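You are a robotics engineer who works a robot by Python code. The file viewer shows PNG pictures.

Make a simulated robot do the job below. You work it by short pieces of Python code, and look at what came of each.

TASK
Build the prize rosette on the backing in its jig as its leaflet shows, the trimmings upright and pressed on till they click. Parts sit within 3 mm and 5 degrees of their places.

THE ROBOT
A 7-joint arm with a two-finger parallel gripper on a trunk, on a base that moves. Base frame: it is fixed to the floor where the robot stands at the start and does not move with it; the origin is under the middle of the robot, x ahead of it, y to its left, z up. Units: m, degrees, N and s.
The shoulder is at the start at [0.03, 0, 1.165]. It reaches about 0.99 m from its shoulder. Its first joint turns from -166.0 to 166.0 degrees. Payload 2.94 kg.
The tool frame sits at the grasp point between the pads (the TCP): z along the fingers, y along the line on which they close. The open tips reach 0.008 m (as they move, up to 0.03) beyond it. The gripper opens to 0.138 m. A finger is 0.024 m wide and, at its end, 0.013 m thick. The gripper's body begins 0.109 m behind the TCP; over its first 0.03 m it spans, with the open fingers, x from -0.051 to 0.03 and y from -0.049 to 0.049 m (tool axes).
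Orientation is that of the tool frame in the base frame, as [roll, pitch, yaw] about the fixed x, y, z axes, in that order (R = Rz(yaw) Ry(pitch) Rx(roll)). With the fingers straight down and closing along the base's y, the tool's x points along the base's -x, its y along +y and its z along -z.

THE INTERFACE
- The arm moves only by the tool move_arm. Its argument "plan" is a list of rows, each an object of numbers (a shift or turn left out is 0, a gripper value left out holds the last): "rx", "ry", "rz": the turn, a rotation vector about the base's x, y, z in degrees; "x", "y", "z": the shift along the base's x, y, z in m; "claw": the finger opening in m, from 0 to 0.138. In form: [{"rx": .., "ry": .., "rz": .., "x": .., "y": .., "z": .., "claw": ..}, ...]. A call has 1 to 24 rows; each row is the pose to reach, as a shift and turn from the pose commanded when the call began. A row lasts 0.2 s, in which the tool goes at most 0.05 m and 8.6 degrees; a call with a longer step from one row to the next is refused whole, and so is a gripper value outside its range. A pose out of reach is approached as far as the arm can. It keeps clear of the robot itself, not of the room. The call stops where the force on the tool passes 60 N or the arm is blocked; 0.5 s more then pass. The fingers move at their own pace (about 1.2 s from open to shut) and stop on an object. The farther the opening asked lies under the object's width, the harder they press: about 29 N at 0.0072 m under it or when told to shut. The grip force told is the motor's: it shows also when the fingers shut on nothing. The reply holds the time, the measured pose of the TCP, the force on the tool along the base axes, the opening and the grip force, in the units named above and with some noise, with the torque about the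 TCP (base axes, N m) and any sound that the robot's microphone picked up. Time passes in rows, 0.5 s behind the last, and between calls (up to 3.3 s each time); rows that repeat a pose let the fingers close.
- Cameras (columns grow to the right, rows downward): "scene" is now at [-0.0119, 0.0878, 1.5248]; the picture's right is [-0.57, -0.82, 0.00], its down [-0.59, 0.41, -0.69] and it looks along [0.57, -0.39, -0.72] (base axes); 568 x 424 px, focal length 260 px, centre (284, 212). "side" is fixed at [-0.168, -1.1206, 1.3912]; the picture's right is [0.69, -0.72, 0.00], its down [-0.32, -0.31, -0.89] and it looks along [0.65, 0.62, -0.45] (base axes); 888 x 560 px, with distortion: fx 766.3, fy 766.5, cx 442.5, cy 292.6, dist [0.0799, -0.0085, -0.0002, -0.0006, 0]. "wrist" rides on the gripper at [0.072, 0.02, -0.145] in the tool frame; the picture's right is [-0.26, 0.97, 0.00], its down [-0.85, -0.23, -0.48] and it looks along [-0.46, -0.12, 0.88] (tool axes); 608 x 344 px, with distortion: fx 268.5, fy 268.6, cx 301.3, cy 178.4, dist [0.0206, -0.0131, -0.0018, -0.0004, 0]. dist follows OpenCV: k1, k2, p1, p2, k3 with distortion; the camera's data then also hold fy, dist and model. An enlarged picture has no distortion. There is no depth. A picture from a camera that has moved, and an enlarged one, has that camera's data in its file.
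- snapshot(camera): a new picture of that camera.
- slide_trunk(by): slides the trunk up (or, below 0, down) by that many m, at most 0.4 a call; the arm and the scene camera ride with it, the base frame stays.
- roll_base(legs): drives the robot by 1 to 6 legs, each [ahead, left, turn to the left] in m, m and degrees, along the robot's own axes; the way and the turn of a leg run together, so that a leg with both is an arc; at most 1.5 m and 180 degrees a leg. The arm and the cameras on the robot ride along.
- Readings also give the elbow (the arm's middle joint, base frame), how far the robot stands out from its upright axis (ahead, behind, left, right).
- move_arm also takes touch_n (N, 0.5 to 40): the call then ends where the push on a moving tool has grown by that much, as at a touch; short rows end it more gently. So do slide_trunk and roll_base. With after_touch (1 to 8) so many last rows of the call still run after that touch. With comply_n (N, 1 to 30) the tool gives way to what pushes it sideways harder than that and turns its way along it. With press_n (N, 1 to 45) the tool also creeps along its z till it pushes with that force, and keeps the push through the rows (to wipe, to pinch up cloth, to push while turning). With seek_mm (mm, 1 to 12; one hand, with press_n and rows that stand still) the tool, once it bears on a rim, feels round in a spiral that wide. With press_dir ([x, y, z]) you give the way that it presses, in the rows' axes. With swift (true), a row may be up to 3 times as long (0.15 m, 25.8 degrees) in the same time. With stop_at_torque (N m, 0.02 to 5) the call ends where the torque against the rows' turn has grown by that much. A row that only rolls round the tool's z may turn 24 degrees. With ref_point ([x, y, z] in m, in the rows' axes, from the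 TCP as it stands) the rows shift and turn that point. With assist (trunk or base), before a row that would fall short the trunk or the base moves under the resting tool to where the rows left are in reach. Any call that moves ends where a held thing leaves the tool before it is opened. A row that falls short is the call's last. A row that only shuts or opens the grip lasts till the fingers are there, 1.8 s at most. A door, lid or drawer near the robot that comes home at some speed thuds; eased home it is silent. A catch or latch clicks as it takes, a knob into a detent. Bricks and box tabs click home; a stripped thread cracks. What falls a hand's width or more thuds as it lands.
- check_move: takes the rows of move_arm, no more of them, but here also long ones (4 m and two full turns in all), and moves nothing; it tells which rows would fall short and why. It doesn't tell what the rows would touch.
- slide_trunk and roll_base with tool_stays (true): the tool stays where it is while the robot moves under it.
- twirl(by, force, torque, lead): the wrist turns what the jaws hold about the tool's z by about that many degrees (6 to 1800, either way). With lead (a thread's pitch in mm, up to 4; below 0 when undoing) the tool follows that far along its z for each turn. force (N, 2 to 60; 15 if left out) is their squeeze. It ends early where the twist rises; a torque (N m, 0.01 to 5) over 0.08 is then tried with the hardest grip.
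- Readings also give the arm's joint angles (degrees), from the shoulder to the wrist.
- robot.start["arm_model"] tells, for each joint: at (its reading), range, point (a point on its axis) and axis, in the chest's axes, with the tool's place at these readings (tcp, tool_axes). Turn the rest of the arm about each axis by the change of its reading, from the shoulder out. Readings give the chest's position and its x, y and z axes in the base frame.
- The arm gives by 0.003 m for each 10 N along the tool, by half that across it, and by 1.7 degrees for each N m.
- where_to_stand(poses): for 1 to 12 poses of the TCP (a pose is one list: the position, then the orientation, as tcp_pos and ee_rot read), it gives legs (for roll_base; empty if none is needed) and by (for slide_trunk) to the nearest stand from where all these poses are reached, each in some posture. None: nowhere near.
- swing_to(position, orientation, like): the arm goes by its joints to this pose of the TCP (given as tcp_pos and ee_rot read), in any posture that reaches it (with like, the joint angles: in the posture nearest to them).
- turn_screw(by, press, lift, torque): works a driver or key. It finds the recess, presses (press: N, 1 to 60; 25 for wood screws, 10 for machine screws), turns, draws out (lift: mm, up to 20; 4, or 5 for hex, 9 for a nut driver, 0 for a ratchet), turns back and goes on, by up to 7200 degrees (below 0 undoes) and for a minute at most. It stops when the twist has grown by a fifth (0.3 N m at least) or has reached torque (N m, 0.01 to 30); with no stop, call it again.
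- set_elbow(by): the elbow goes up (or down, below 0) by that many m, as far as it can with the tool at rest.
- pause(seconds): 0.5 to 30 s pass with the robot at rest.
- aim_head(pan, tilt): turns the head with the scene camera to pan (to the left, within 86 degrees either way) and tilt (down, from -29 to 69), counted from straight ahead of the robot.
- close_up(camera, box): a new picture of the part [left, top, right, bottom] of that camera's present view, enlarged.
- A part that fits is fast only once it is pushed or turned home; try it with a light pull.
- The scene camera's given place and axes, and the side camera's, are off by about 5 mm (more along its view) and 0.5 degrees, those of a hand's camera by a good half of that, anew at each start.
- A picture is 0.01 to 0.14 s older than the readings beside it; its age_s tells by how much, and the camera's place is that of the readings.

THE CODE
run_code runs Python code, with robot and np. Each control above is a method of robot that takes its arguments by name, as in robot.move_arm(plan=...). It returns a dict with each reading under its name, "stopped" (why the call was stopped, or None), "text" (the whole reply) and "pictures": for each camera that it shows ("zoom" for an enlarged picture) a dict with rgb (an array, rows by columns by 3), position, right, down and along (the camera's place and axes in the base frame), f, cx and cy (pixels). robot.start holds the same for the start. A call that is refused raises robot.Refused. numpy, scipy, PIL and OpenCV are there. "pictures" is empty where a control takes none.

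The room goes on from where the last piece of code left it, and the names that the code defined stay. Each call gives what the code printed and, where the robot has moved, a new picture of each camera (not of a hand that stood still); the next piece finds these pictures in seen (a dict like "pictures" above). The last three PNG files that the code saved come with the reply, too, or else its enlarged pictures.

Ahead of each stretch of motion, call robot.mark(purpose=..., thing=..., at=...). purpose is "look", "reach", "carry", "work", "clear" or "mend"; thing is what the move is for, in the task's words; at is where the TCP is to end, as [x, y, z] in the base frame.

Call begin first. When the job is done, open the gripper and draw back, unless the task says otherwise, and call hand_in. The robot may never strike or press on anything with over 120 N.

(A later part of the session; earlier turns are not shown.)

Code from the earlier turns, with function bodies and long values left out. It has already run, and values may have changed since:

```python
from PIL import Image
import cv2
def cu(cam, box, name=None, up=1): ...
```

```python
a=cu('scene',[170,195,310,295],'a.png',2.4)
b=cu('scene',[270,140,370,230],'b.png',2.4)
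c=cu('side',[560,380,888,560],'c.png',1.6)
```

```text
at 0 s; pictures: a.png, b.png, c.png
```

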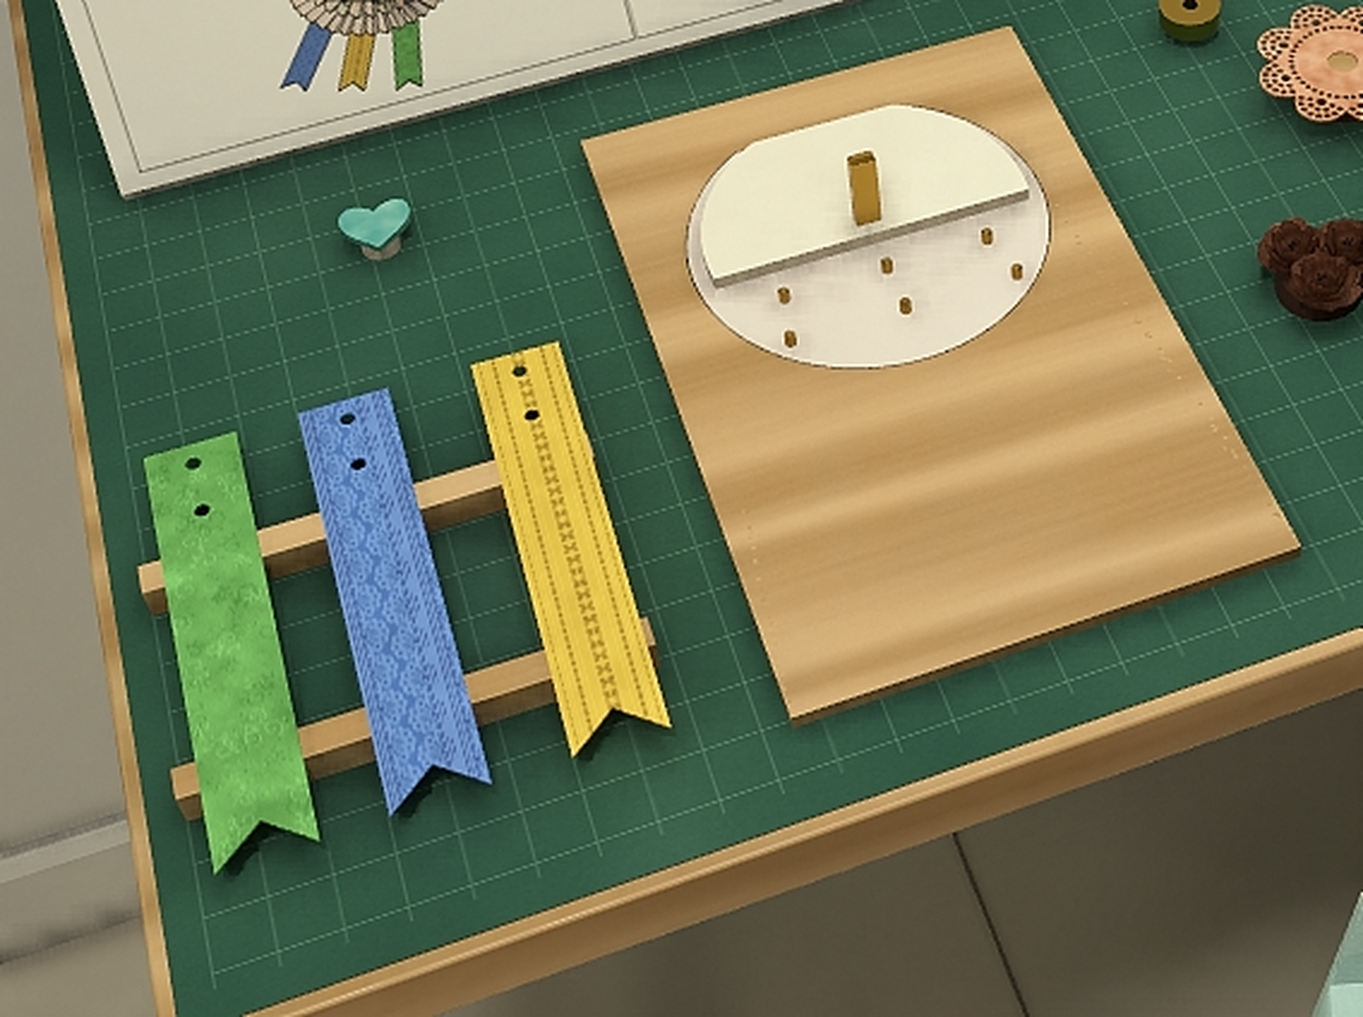

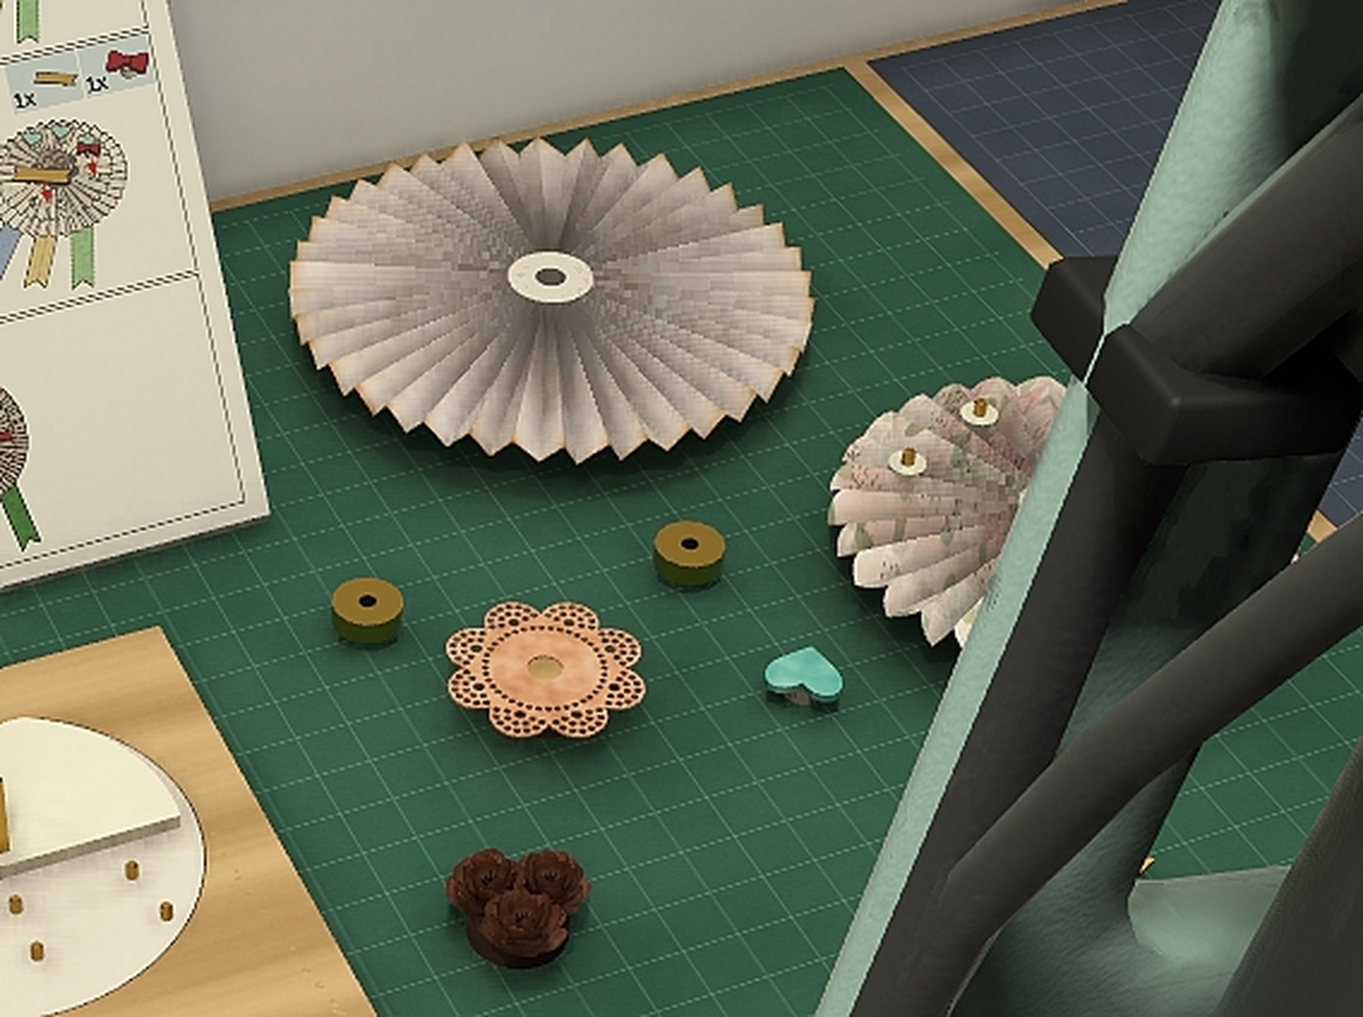

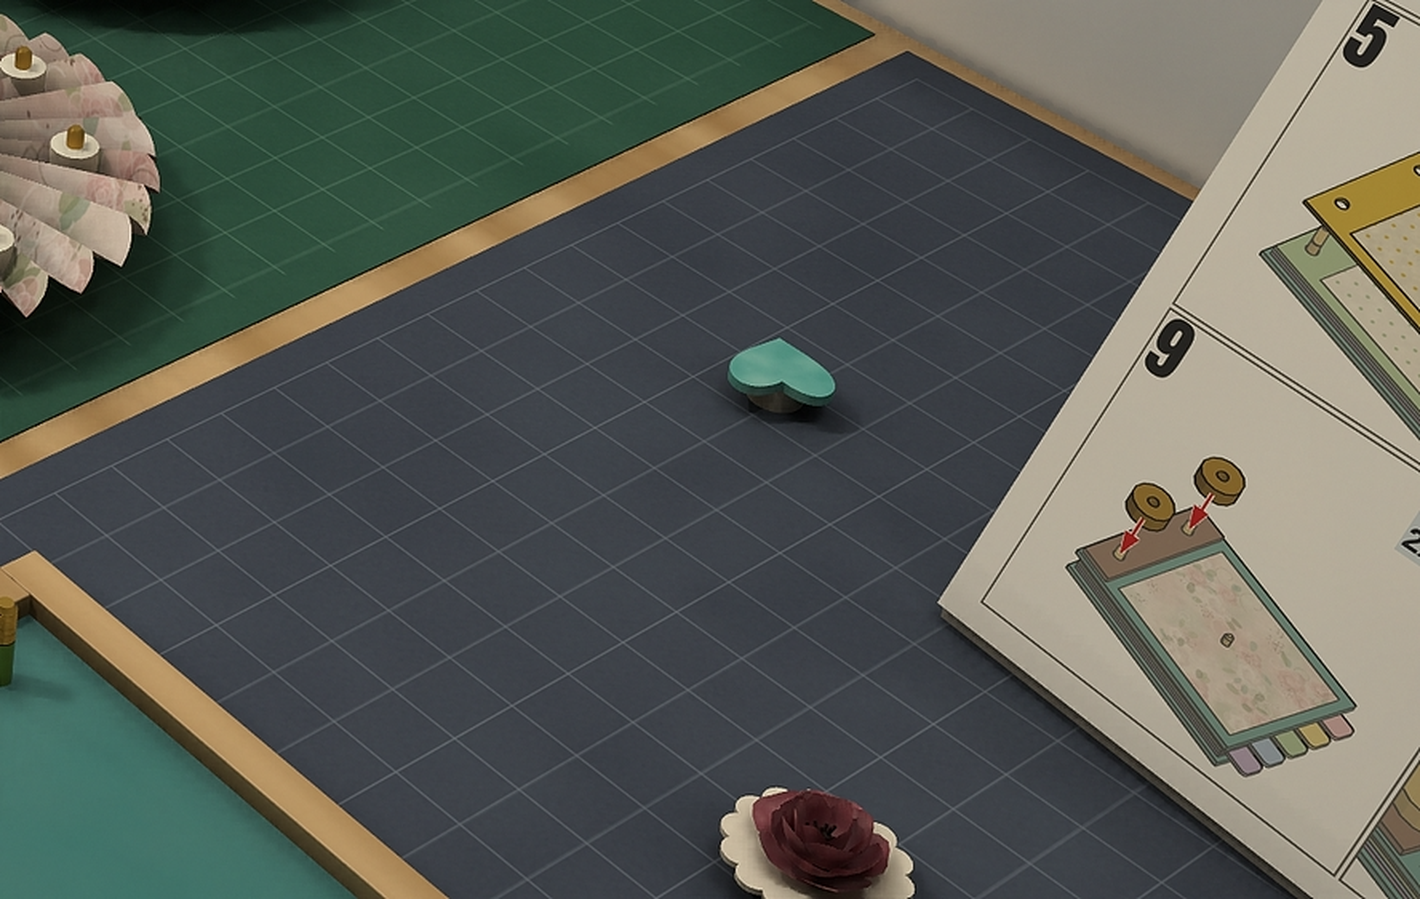

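```python
from scipy.spatial.transform import Rotation as Rot
P={}
def cu(cam, box, name=None, up=1, key=None):
    r = robot.close_up(camera=cam, box=box)
    p = dict(r['pictures']['zoom']); p['cam']=cam; p['up']=up
    for k in ('tcp_pos','ee_rot','finger_gap','joint angles','chest position'):
        if k in r: p[k]=r[k]
    if name:
        im=Image.fromarray(p['rgb'])
        if up!=1: im=im.resize((int(im.width*up),int(im.height*up)),Image.LANCZOS)
        im.save(name)
    if key: P[key]=p
    return p
def ray(p,u,v,disp=True):
    if disp:
        u=u/p['up']; v=v/p['up']
    d=np.array(p['along'])+np.array(p['right'])*(u-p['cx'])/p['f']+np.array(p['down'])*(v-p['cy'])/p['f']
    return np.array(p['position']), d/np.linalg.norm(d)
def tri(rays):
    A=np.zeros((3,3));b=np.zeros(3)
    for o,d in rays:
        M=np.eye(3)-np.outer(d,d);A+=M;b+=M@o
    x=np.linalg.solve(A,b)
    return x,[np.linalg.norm(np.cross(x-o,d)) for o,d in rays]
def onz(p,u,v,z,disp=True):
    o,d=ray(p,u,v,disp); return o+d*(z-o[2])/d[2]
np.set_printoptions(precision=4,suppress=True)
s1=cu('side',[205,220,353,313],None,1.6,'s1');s2=cu('side',[315,235,463,328],None,1.6,'s2');s3=cu('side',[345,305,493,398],None,1.6,'s3')
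s4=cu('side',[510,280,662,375],None,1.6,'s4');s5=cu('side',[450,350,602,450],None,1.6,'s5');s6=cu('side',[340,385,500,525],None,1.6,'s6');s7=cu('side',[560,380,888,560],None,1.6,'s7')
c1=cu('scene',[170,195,310,295],None,2.4,'c1');c2=cu('scene',[270,140,370,230],None,2.4,'c2')
r=robot.close_up(camera='wrist',box=[0,0,608,344]); print(r.keys(), r['text'], {k:v for k,v in r['pictures']['zoom'].items() if k!='rgb'})
M={'g_h1':[(s1,910,237),(c1,193,464)],'g_h2':[(s1,808,261),(c1,202,510)],'b_h1':[(s1,1022,326),(c1,347,419)],'b_h2':[(s1,918,351),(c1,358,464)],
'y_h1':[(s1,1155,436),(c1,519,371)],'y_h2':[(s1,1048,462),(c1,531,415)],'y_tipR':[(s1,332,674),(c1,671,727)],'y_tipL':[(s1,274,606),(c1,573,757)],
'y_topL':[(s1,1166,397),(c1,471,365)],'y_topR':[(s1,1235,457),(c1,558,342)],
'jigFL':[(s1,385,806),(c1,791,719)],'jigBL':[(s2,771,286),(c1,581,142)],'jigBR':[(s2,1295,644),(c1,1011,27)],
'post':[(s2,584,368),(c1,861,154)],'pL1':[(s2,373,493),(c1,784,290)],'pL2':[(s2,255,514),(c1,790,333)],'pM1':[(s2,477,577),(c1,886,260)],'pM2':[(s2,367,608),(c1,905,300)],'pR1':[(s2,589,664),(c1,987,230)],'pR2':[(s2,490,706),(c1,1017,266)],
'stepL':[(s2,388,430),(c1,714,281)],'stepR':[(s2,730,692),(c1,1028,190)],
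'h1tip':[(s2,413,152),(c1,380,247)],'doily':[(s3,958,305),(c2,545,667)],'nut1':[(s3,1132,133),(c2,368,601)],'h2tip':[(s3,1219,658),(c2,811,646)],
'fan':[(s4,701,387),(c2,550,277)],'nut2':[(s5,494,40),(c2,690,544)],'sp1':[(s5,802,160),(c2,908,451)],'sp2':[(s5,1056,250),(c2,980,401)],
'matcorner':[(s7,874,35),(c2,846,68)]}
for k,v in M.items():
    x,e=tri([ray(*a) for a in v]); print(k,x,np.round(e,4))
```

```text
dict_keys(['stopped', 'text', '1.00 times; it has an f, cx and cy of its own', 'pictures']) 1.00 times; it has an f, cx and cy of its own {'position': array([-0.1426, -0.2887,  1.1853]), 'right': array([0.2631, 0.9648, 0.0008]), 'down': array([ 0.8476, -0.2316,  0.4775]), 'along': array([ 0.4608, -0.125 , -0.8786]), 'f': 267.2, 'cx': 300.5, 'cy': 177.3, 'age_s': 0.039}
g_h1 [0.6384 0.0401 0.8013] [0.0028 0.0028]
g_h2 [0.6167 0.0449 0.8014] [0.0027 0.0027]
b_h1 [ 0.6255 -0.0135  0.8021] [0.0027 0.0027]
b_h2 [ 0.6039 -0.0086  0.8021] [0.0027 0.0027]
y_h1 [ 0.6099 -0.0749  0.8029] [0.0027 0.0027]
y_h2 [ 0.5886 -0.0694  0.8027] [0.0027 0.0027]
y_tipR [ 0.4434 -0.05    0.8029] [0.0035 0.0035]
y_tipL [ 0.4517 -0.0184  0.8028] [0.0036 0.0036]
y_topL [ 0.6231 -0.0616  0.8025] [0.0027 0.0027]
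y_topR [ 0.6146 -0.0931  0.8027] [0.0027 0.0027]
jigFL [ 0.4292 -0.0861  0.7944] [0.004 0.004]
jigBL [ 0.7143 -0.1507  0.7937] [0.0026 0.0026]
jigBR [ 0.6706 -0.3321  0.796 ] [0.0027 0.0027]
post [ 0.6045 -0.2219  0.8367] [0.0022 0.0022]
pL1 [ 0.5912 -0.1765  0.8008] [0.003 0.003]
pL2 [ 0.5709 -0.1676  0.8008] [0.0029 0.0029]
pM1 [ 0.5816 -0.2164  0.8013] [0.0028 0.0028]
pM2 [ 0.56   -0.2117  0.8013] [0.0029 0.0029]
pR1 [ 0.5721 -0.2568  0.802 ] [0.0027 0.0027]
pR2 [ 0.5499 -0.2561  0.8019] [0.0029 0.0029]
stepL [ 0.6113 -0.1569  0.8   ] [0.003 0.003]
stepR [ 0.5816 -0.2821  0.8018] [0.003 0.003]
h1tip [ 0.702  -0.0586  0.7984] [0.0026 0.0026]
doily [ 0.5613 -0.4246  0.8109] [0.0024 0.0024]
nut1 [ 0.6313 -0.3979  0.8042] [0.0024 0.0024]
h2tip [ 0.5212 -0.5156  0.8038] [0.0026 0.0026]
fan [ 0.7308 -0.5604  0.8224] [0.0021 0.0021]
nut2 [ 0.5876 -0.5148  0.8054] [0.0025 0.0025]
sp1 [ 0.5618 -0.5959  0.8296] [0.0024 0.0024]
sp2 [ 0.5677 -0.6386  0.83  ] [0.0023 0.0023]
matcorner [ 0.8117 -0.7998  0.793 ] [0.0024 0.0024]
at 0 s; pictures: 023_zoom.png, 024_zoom.png, 025_zoom.png
```

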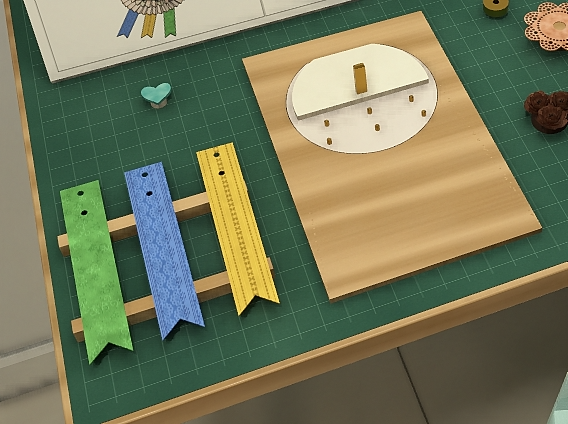

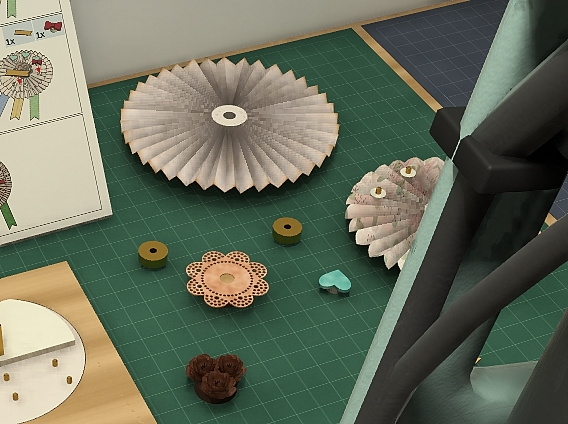

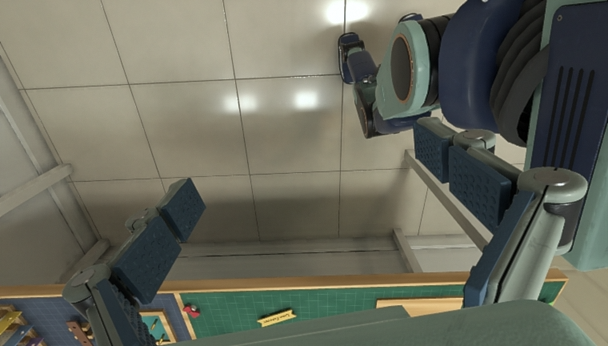

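```python
def fitcirc(pts):
    pts=np.array(pts)[:,:2];A=np.c_[2*pts,np.ones(len(pts))];b=(pts**2).sum(1)
    s=np.linalg.lstsq(A,b,rcond=None)[0];r=np.sqrt(s[2]+s[0]**2+s[1]**2)
    return s[:2],r,np.linalg.norm(pts-s[:2],axis=1)-r
top=[(561,114),(648,118),(754,124),(848,136),(944,161),(1041,186),(1116,219),(1198,257),(1249,294),(1302,345),(1342,400),(1357,442),(1356,495),(1335,544),(1298,591),(1234,639),(1173,668),(1081,697),(985,719),(869,729),(759,727),(644,718),(537,698),(420,666),(322,637),(242,597),(167,547),(120,505),(83,457),(63,396),(61,346),(79,299),(112,256),(158,220),(217,183),(288,159),(369,136),(457,122)]
print('big',fitcirc([onz(s4,u,v,0.822) for u,v in top]))
low=[(470,735),(589,758),(696,771),(807,776),(914,776),(1025,759),(1120,734),(1207,694),(1270,660),(371,706),(274,663),(202,620)]
for z in (0.812,0.81,0.808): print(z,fitcirc([onz(s4,u,v,z) for u,v in low])[:2])
print('hub',fitcirc([onz(s4,u,v,0.8224) for u,v in [(597,385),(806,395),(700,339),(705,438)]])[:2],'hole',fitcirc([onz(s4,u,v,0.8224) for u,v in [(664,386),(739,389),(700,370),(703,405)]])[:2])
zs=0.8235
print('small centre',onz(s5,739,410,zs),[onz(s5,u,v,zs) for u,v in [(700,399),(733,386),(779,421),(747,434)]])
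tips=[(155,420),(156,502),(185,579),(246,654),(336,715),(444,768),(559,803),(692,827),(832,826),(957,821),(1062,794),(1172,745),(1255,691),(1306,629),(1331,541)]
for z in (0.814,0.812,0.81): print(z,fitcirc([onz(s5,u,v,z) for u,v in tips])[:2])
for u,v in [(802,160),(1056,250),(1161,409),(988,595),(504,571),(333,433)]: print(onz(s5,u,v,0.83))
print('doily',fitcirc([onz(s3,u,v,0.811) for u,v in [(734,292),(1184,322),(920,420),(990,197)]])[:2])
print('banner',[onz(s6,u,v,0.80) for u,v in [(374,60),(303,116),(652,259),(720,196)]])
print('bow',[onz(s6,u,v,0.804) for u,v in [(840,652),(950,672),(895,800),(782,778)]])
print('heart3',[onz(s7,u,v,0.804) for u,v in [(781,338),(779,382)]])
print('heart2',[onz(s3,u,v,0.8038) for u,v in [(1219,658),(1085,652),(1100,604),(1090,703)]])
print('roses',onz(s3,278,437,0.791), onz(s3,171,437,0.791),onz(s3,385,437,0.791))
a=cu('side',[440,440,888,560],'a.png',1.5)
b=cu('wrist',[0,260,320,344],'b.png',2)
c=cu('side',[0,0,240,150],'c.png',1.5)
```

```text
big (array([ 0.7323, -0.5606]), np.float64(0.10416044050526818), array([ 0.0001, -0.0015, -0.0008, -0.0001, -0.0015,  0.0003, -0.0004,
        0.001 ,  0.0006,  0.0003,  0.0008,  0.0008,  0.0004, -0.0001,
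       -0.0002, -0.0001, -0.0003, -0.0005,  0.0003,  0.0001, -0.0004,
       -0.0003, -0.0009, -0.0014,  0.0005,  0.0003,  0.0003,  0.0004,
        0.0006,  0.0001,  0.0005,  0.0003,  0.0002, -0.0002,  0.0007,
       -0.0003,  0.0002,  0.    ]))
0.812 (array([ 0.7348, -0.5588]), np.float64(0.10477269973809872))
0.81 (array([ 0.7379, -0.5568]), np.float64(0.10513448392227966))
0.808 (array([ 0.741 , -0.5549]), np.float64(0.10549626810645807))
hub (array([ 0.7345, -0.5593]), np.float64(0.0170182975766572)) hole (array([ 0.7347, -0.5593]), np.float64(0.006058365187585737))
small centre [ 0.5134 -0.6239  0.8235] [array([ 0.5117, -0.6181,  0.8235]), array([ 0.5176, -0.6195,  0.8235]), array([ 0.5152, -0.6298,  0.8235]), array([ 0.5093, -0.6285,  0.8235])]
0.814 (array([ 0.5129, -0.6243]), np.float64(0.0852344528229875))
0.812 (array([ 0.5153, -0.6226]), np.float64(0.0855297904973506))
0.81 (array([ 0.5177, -0.6209]), np.float64(0.08582512817172296))
[ 0.5651 -0.5951  0.83  ]
[ 0.5713 -0.6376  0.83  ]
[ 0.5476 -0.673   0.83  ]
[ 0.4938 -0.682   0.83  ]
[ 0.4521 -0.6304  0.83  ]
[ 0.461  -0.5915  0.83  ]
doily (array([ 0.5648, -0.4233]), np.float64(0.03582724163384181))
banner [array([ 0.3924, -0.4434,  0.8   ]), array([ 0.3687, -0.4482,  0.8   ]), array([ 0.3843, -0.5355,  0.8   ]), array([ 0.4085, -0.5302,  0.8   ])]
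bow [array([ 0.3235, -0.6458,  0.804 ]), array([ 0.333 , -0.6633,  0.804 ]), array([ 0.3031, -0.6784,  0.804 ]), array([ 0.2937, -0.6608,  0.804 ])]
heart3 [array([ 0.6303, -0.8526,  0.804 ]), array([ 0.6116, -0.8608,  0.804 ])]
heart2 [array([ 0.5251, -0.5143,  0.8038]), array([ 0.5126, -0.4989,  0.8038]), array([ 0.5239, -0.4915,  0.8038]), array([ 0.503 , -0.5088,  0.8038])]
roses [ 0.4852 -0.3503  0.791 ] [ 0.4735 -0.338   0.791 ] [ 0.497  -0.3625  0.791 ]
at 0 s; pictures: a.png, b.png, c.png
```

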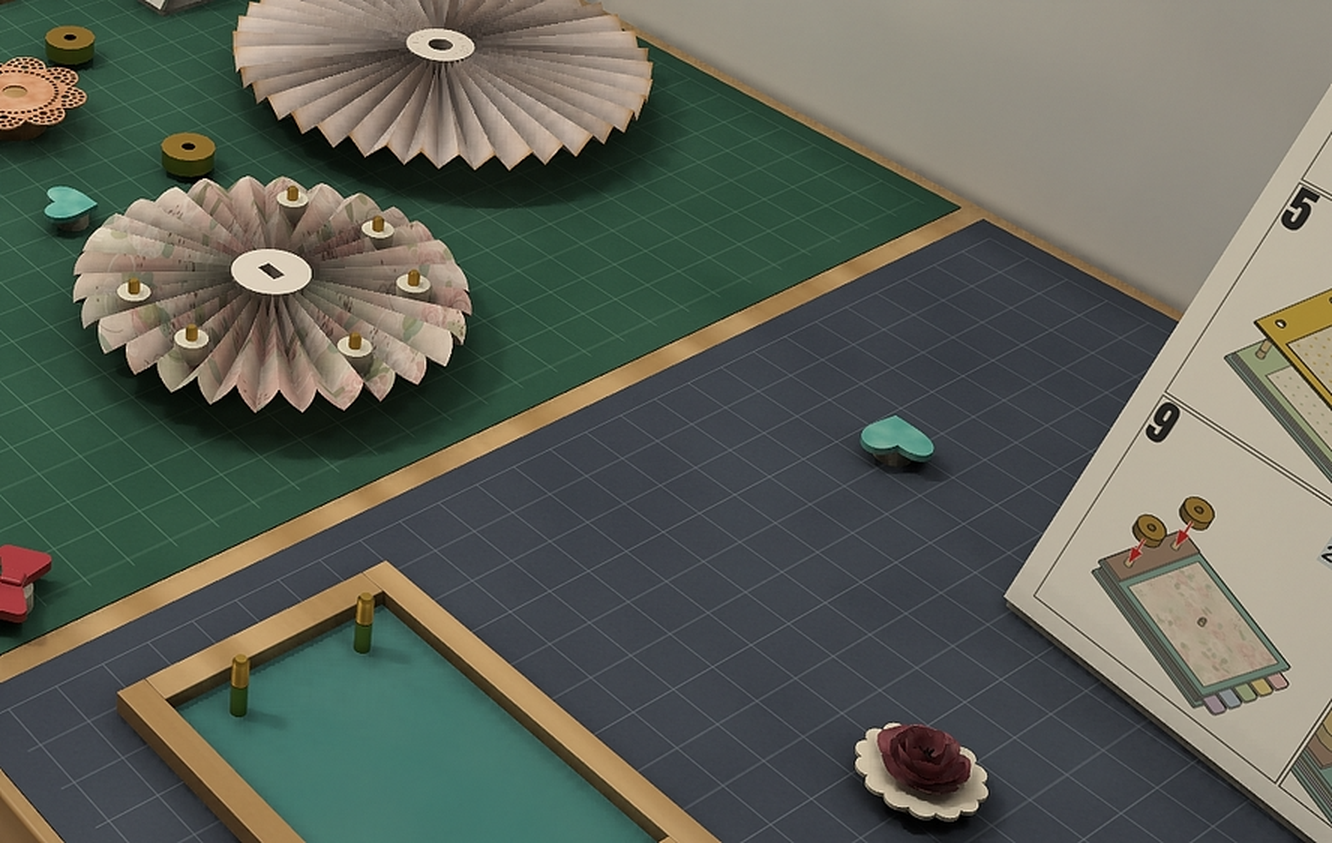

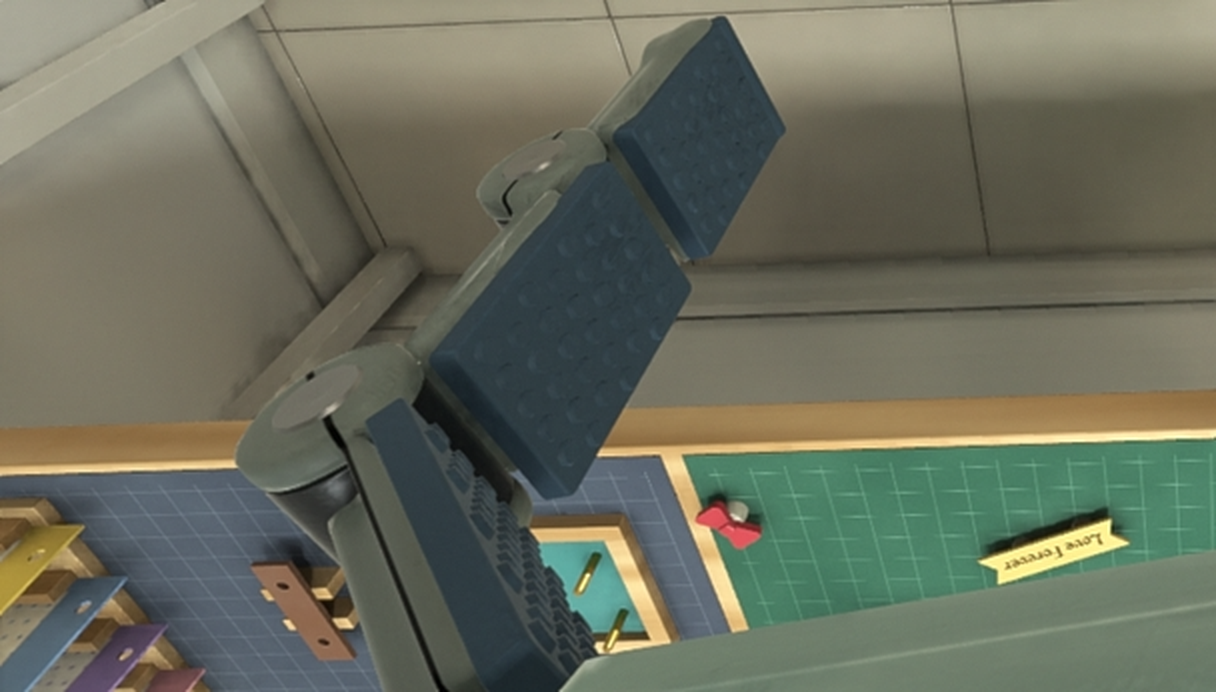

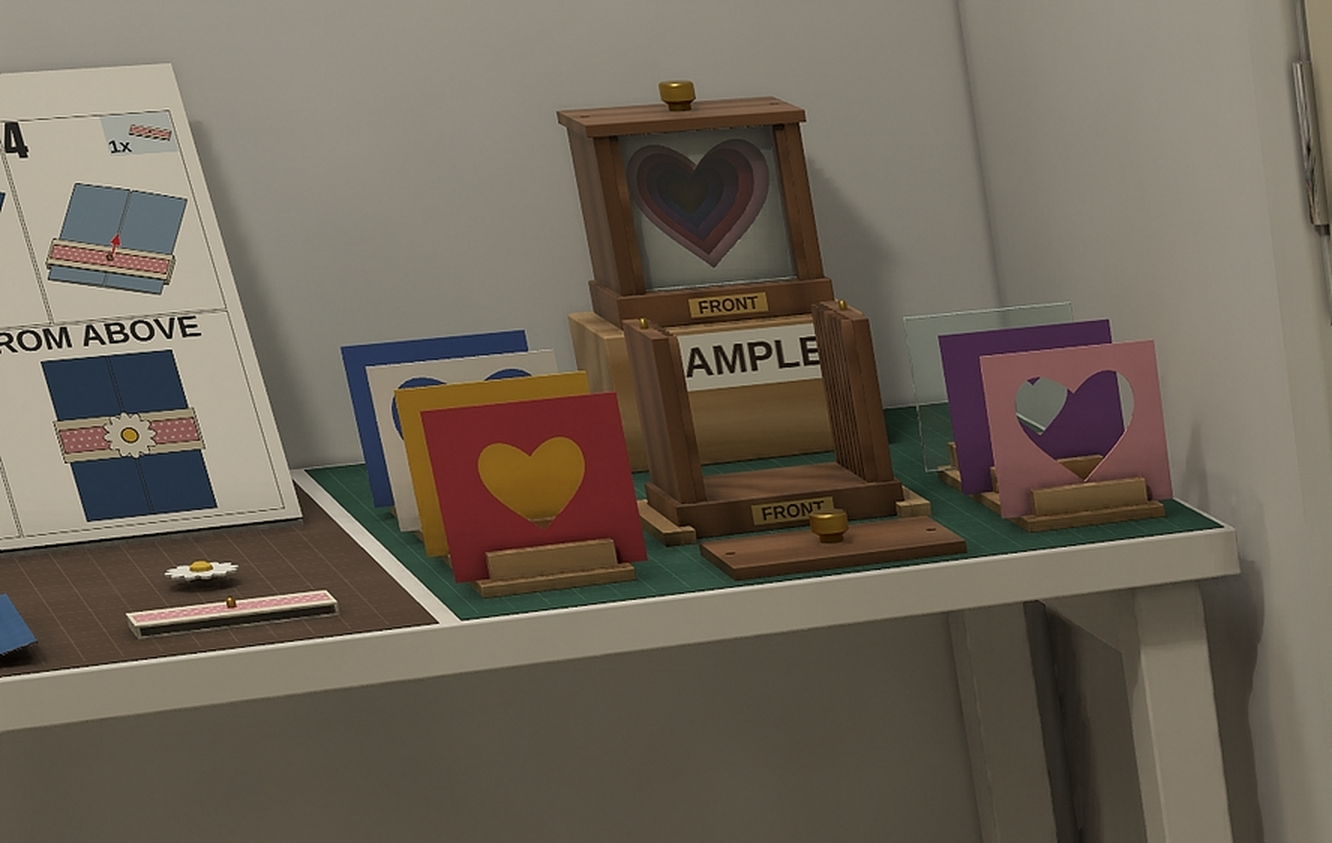

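```python
la=cu('scene',[150,105,290,215]); lb=cu('side',[360,85,580,315])
C=[tri([ray(la,*a),ray(lb,*b)]) for a,b in [((37,106),(343,24)),((472,26),(695,135)),((528,311),(501,545)),((140,413),(197,355))]]
print(C)
C=np.array([c[0] for c in C])
ex=(C[1]-C[0]+C[2]-C[3]);ex/=np.linalg.norm(ex);ey=(C[3]-C[0]+C[2]-C[1]);print(ey@ex/np.linalg.norm(ey));ey-=ex*(ey@ex);ey/=np.linalg.norm(ey)
def proj(p,X):
    d=np.asarray(X)-p['position'];z=d@p['along']
    return np.stack([p['cx']+p['f']*(d@p['right'])/z,p['cy']+p['f']*(d@p['down'])/z],-1)
def rect(p,o,ex,ey,w,h,res):
    gx,gy=np.meshgrid(np.arange(int(w/res))*res,np.arange(int(h/res))*res)
    uv=proj(p,o+gx[...,None]*ex+gy[...,None]*ey).astype(np.float32)-0.5
    return cv2.remap(p['rgb'],uv[...,0],uv[...,1],cv2.INTER_CUBIC)
l=cu('side',[375,200,523,293])
W=np.linalg.norm(C[1]-C[0]);H=np.linalg.norm(C[3]-C[0]);print(W,H)
Image.fromarray(rect(l,C[0]+ex*W*0.62+ey*H*0.66,ex,ey,W*0.25,H*0.33,0.0001)).save('a.png')
Image.fromarray(rect(l,C[0]+ex*W*0.12+ey*H*0.66,ex,ey,W*0.28,H*0.33,0.0001)).save('b.png')
l=cu('side',[385,155,533,248])
Image.fromarray(rect(l,C[0]+ex*W*0.0+ey*H*0.38,ex,ey,W*1,H*0.31,0.00022)).save('c.png')
```

```text
[(array([ 0.9425, -0.0181,  1.054 ]), [np.float64(0.0004905279760628512), np.float64(0.0004905279760628597)]), (array([ 0.8488, -0.4337,  1.0573]), [np.float64(0.0010065799966651164), np.float64(0.0010065799966655427)]), (array([ 0.7014, -0.4008,  0.7961]), [np.float64(0.003826493650607969), np.float64(0.0038264936506081587)]), (array([0.7938, 0.0127, 0.7937]), [np.float64(0.001830311482782132), np.float64(0.001830311482782035)])]
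-0.0015724656594985715
0.42601052977725806 0.30133588356578855
at 0 s; pictures: a.png, b.png, c.png
```

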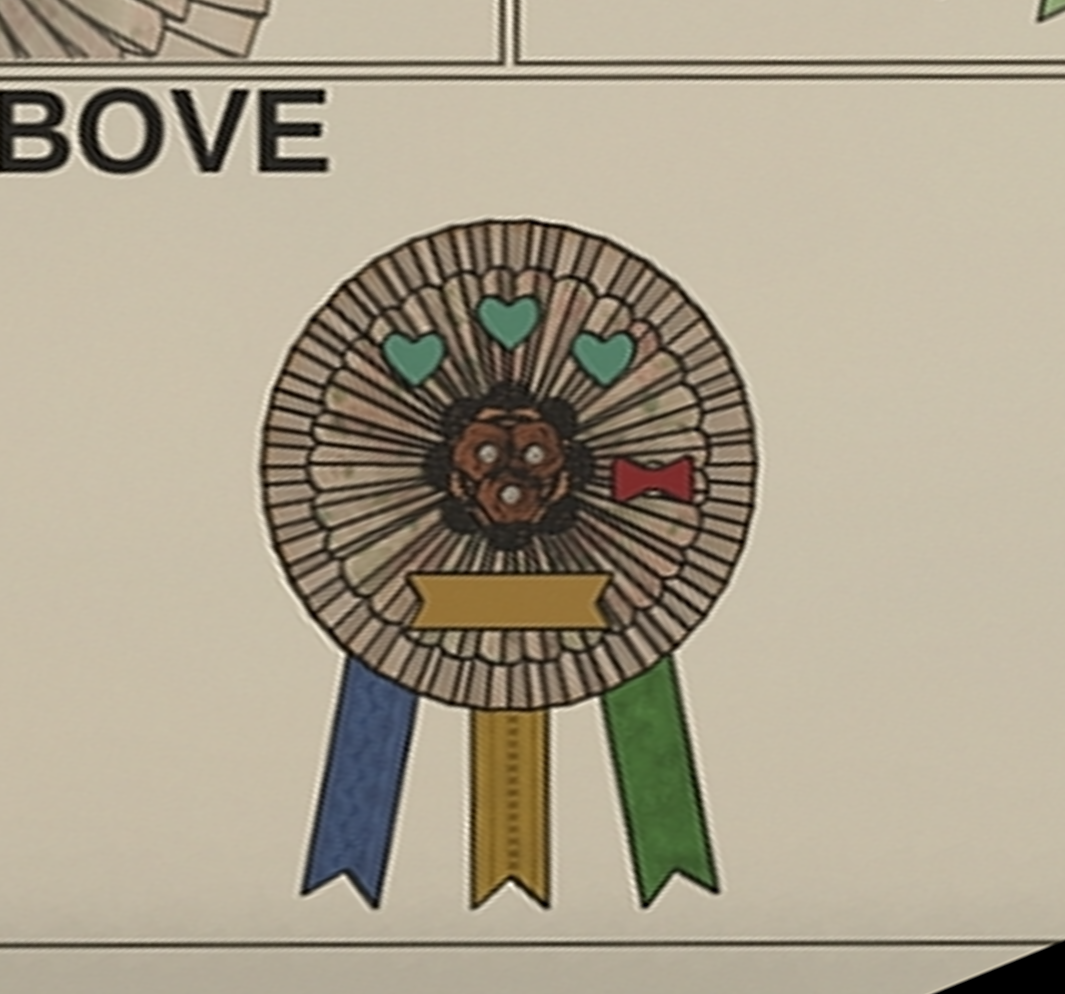

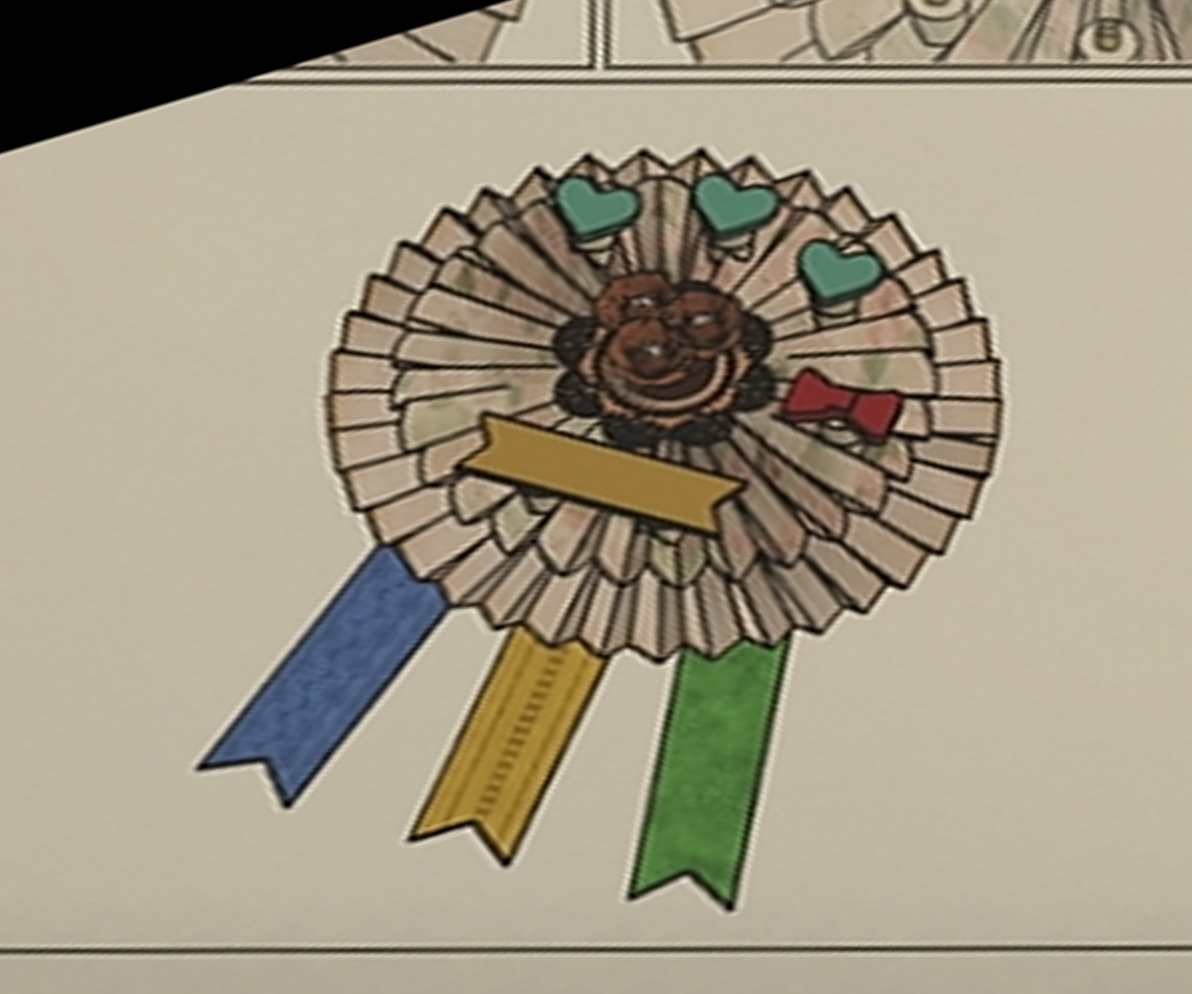

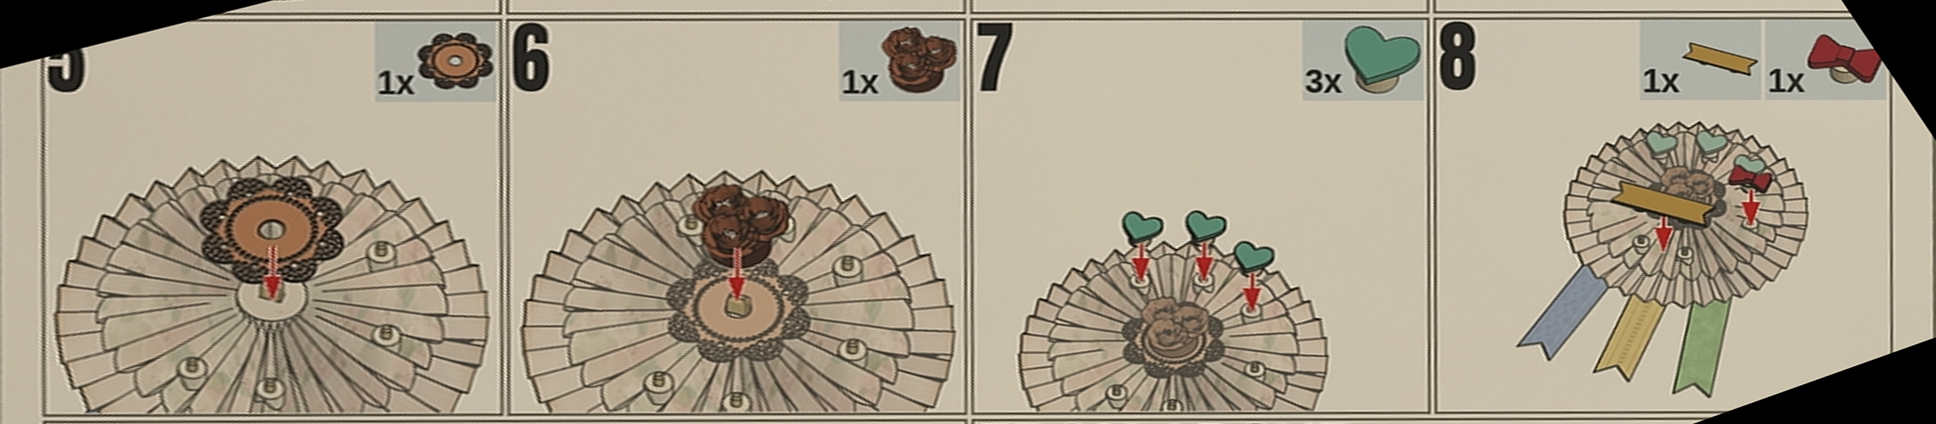

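```python
fl0=cu('wrist',[60,165,280,315],'a.png',2,'fl0')
fr0=cu('wrist',[390,105,600,235],'b.png',2,'fr0')
r=robot.snapshot(camera='wrist'); print(r.keys(), r['text'], {k:v for k,v in r['pictures']['wrist'].items() if k!='rgb'})
for i in range(4):
    p=cu('wrist',[60,165,280,315]); print(p['position'].tolist(),p['along'].tolist(),p['right'].tolist(),p['f'],p['cx'],p['cy'],p['rgb'].shape)
print({k:v for k,v in robot.start['pictures']['wrist'].items() if k!='rgb'})
```

```text
dict_keys(['stopped', 'text', 'taken', 'pictures']) taken {'position': array([-0.1426, -0.2887,  1.1853]), 'right': array([0.2631, 0.9648, 0.0008]), 'down': array([ 0.8476, -0.2316,  0.4775]), 'along': array([ 0.4608, -0.125 , -0.8786]), 'f': 268.5, 'cx': 301.3, 'cy': 178.4, 'fy': 268.6, 'dist': array([ 0.0206, -0.0131, -0.0018, -0.0004,  0.    ]), 'model': 'radial', 'age_s': 0.039}
[-0.1426, -0.2887, 1.1853] [0.4608, -0.125, -0.8786] [0.2631, 0.9648, 0.0008] 620.1 605.3 30.8 (346, 608, 3)
[-0.1426, -0.2887, 1.1853] [0.4608, -0.125, -0.8786] [0.2631, 0.9648, 0.0008] 620.1 605.3 30.8 (346, 608, 3)
[-0.1426, -0.2887, 1.1853] [0.4608, -0.125, -0.8786] [0.2631, 0.9648, 0.0008] 620.1 605.3 30.8 (346, 608, 3)
[-0.1426, -0.2887, 1.1853] [0.4608, -0.125, -0.8786] [0.2631, 0.9648, 0.0008] 620.1 605.3 30.8 (346, 608, 3)
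{'position': array([-0.1426, -0.2887,  1.1853]), 'right': array([0.2631, 0.9648, 0.0008]), 'down': array([ 0.8476, -0.2316,  0.4775]), 'along': array([ 0.4608, -0.125 , -0.8786]), 'f': 268.5, 'cx': 301.3, 'cy': 178.4, 'fy': 268.6, 'dist': array([ 0.0206, -0.0131, -0.0018, -0.0004,  0.    ]), 'model': 'radial', 'age_s': 0.039}
at 0 s; pictures: a.png, b.png
```

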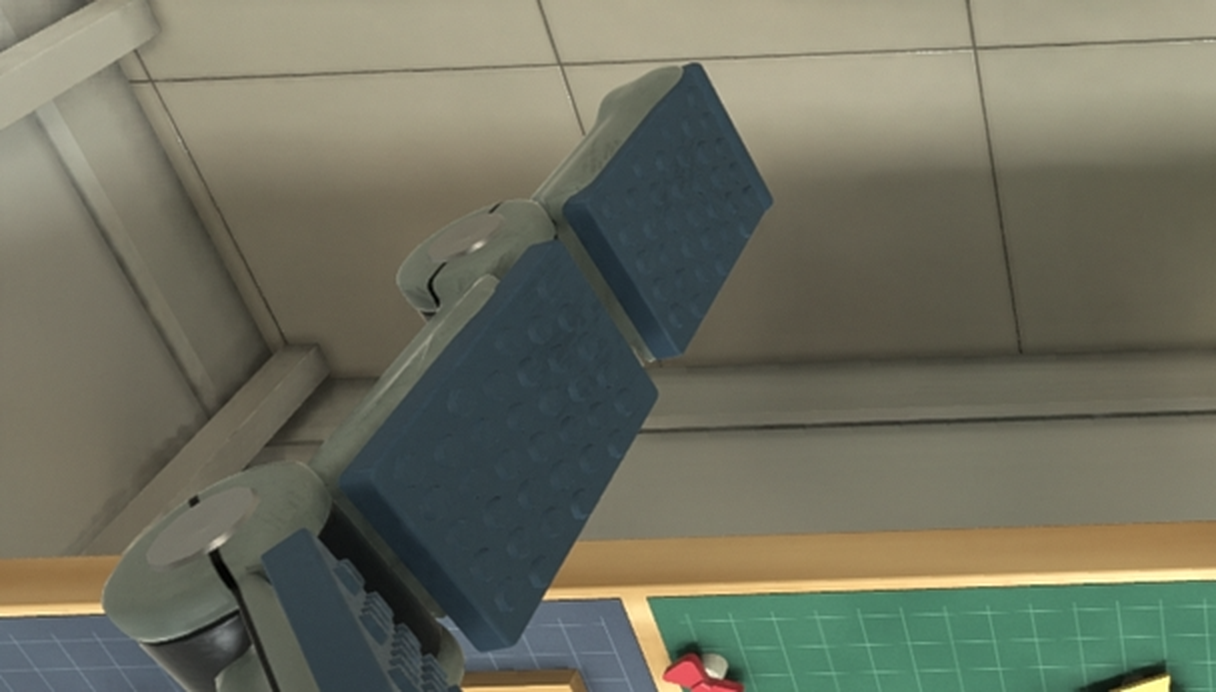

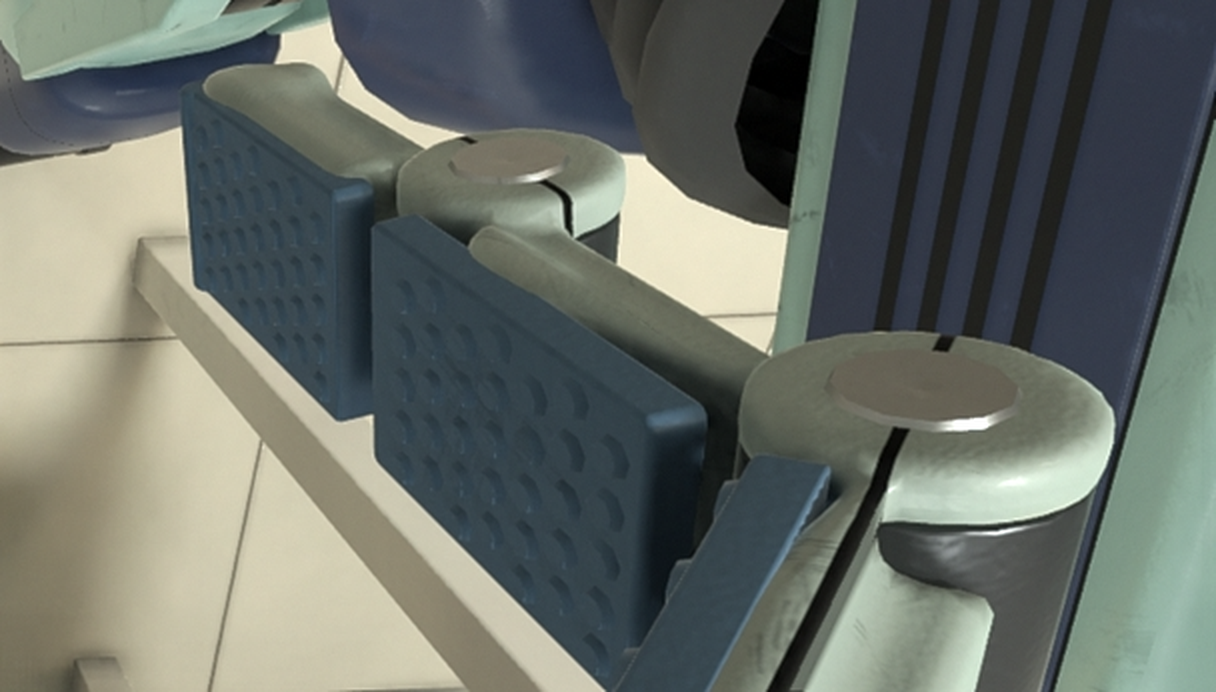

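```python
def Rrpy(e): return Rot.from_euler('xyz',e,degrees=True).as_matrix()
def Rz(a): return Rot.from_euler('z',a,degrees=True).as_matrix()
def Ry(a): return Rot.from_euler('y',a,degrees=True).as_matrix()
def Rx(a): return Rot.from_euler('x',a,degrees=True).as_matrix()
def rpy(R): return Rot.from_matrix(R).as_euler('xyz',degrees=True)
st=robot.start
R0=Rrpy(st['ee_rot']);p0=np.array(st['tcp_pos'])
w=st['pictures']['wrist']
def camR(p):
    R=np.c_[p['right'],p['down'],p['along']];U,_,V=np.linalg.svd(R);return U@V
TC=R0.T@(w['position']-p0); RC=R0.T@camR(w); print(TC,RC.T)
def tray(p,u,v):
    d=RC@np.array([(u/p['up']-p['cx'])/p['f'],(v/p['up']-p['cy'])/p['f'],1]);return TC,d/np.linalg.norm(d)
for p,y,pts in [(fl0,-0.0691,[(699,63),(774,203),(577,198),(682,354),(657,392),(512,648),(365,478)]),(fr0,0.0691,[(181,87),(195,287),(335,190),(335,420),(374,228),(375,455),(652,422)])]:
    for u,v in pts:
        o,d=tray(p,u,v);print(o+d*(y-o[1])/d[1])
RD=np.array([[-1,0,0],[0,1,0],[0,0,-1.]])
def down(yaw): return Rz(yaw)@RD
def pose(p,R): return list(map(float,p))+list(map(float,rpy(R)))
A=-13.2
poses={'g':pose([0.56,0.058,0.83],down(A)),'post':pose([0.6045,-0.222,0.85],down(A)),'h1':pose([0.71,-0.06,0.825],down(A)),'sf':pose([0.513,-0.624,0.85],down(A+90)),'bow':pose([0.313,-0.662,0.825],down(-60)),'h3':pose([0.62,-0.857,0.825],down(-156)),'h2':pose([0.515,-0.503,0.825],down(129))}
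for k,v in poses.items(): print(k,robot.where_to_stand(poses=[v])['text'])
print(robot.where_to_stand(poses=list(poses.values()))['text'])
print(robot.where_to_stand(poses=[poses[k] for k in ['g','post','h1','sf','bow','h2']])['text'])
print(robot.where_to_stand(poses=[poses[k] for k in ['post','sf','bow','h2','h3']])['text'])
```

```text
[ 0.0732  0.02   -0.1445] [[-0.2631  0.9648  0.0009]
 [-0.8476 -0.2307 -0.4779]
 [-0.4608 -0.1265  0.8784]]
[ 0.0133 -0.0691  0.0045]
[-0.0109 -0.0691  0.0045]
[ 0.0152 -0.0691 -0.0305]
[-0.0093 -0.0691 -0.0294]
[-0.0087 -0.0691 -0.0364]
[-0.0083 -0.0691 -0.0699]
[ 0.0147 -0.0691 -0.0703]
[0.0143 0.0691 0.0025]
[-0.0097  0.0691  0.0027]
[ 0.0161  0.0691 -0.0325]
[-0.0073  0.0691 -0.0315]
[ 0.0154  0.0691 -0.0392]
[-0.0065  0.0691 -0.039 ]
[ 0.0168  0.0691 -0.0724]
g legs: []
by: 0.0
post legs: [[0.075, 0.0, 0.0]]
by: 0.0
h1 legs: [[0.15, 0.0, 0.0]]
by: 0.0
sf legs: [[0.075, -0.225, 0.0]]
by: 0.0
bow legs: [[0.075, -0.15, 0.0]]
by: 0.0
h3 legs: [[0.15, -0.525, 0.0], [0.0, 0.0, -15.0]]
by: 0.0
h2 legs: [[0.15, -0.075, 0.0]]
by: 0.0
legs: [[0.375, -0.375, 0.0]]
by: -0.3
legs: [[0.15, -0.15, 0.0]]
by: 0.0
legs: [[0.3, -0.45, 0.0]]
by: -0.3
at 0 s; pictures: scene, wrist, side
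```

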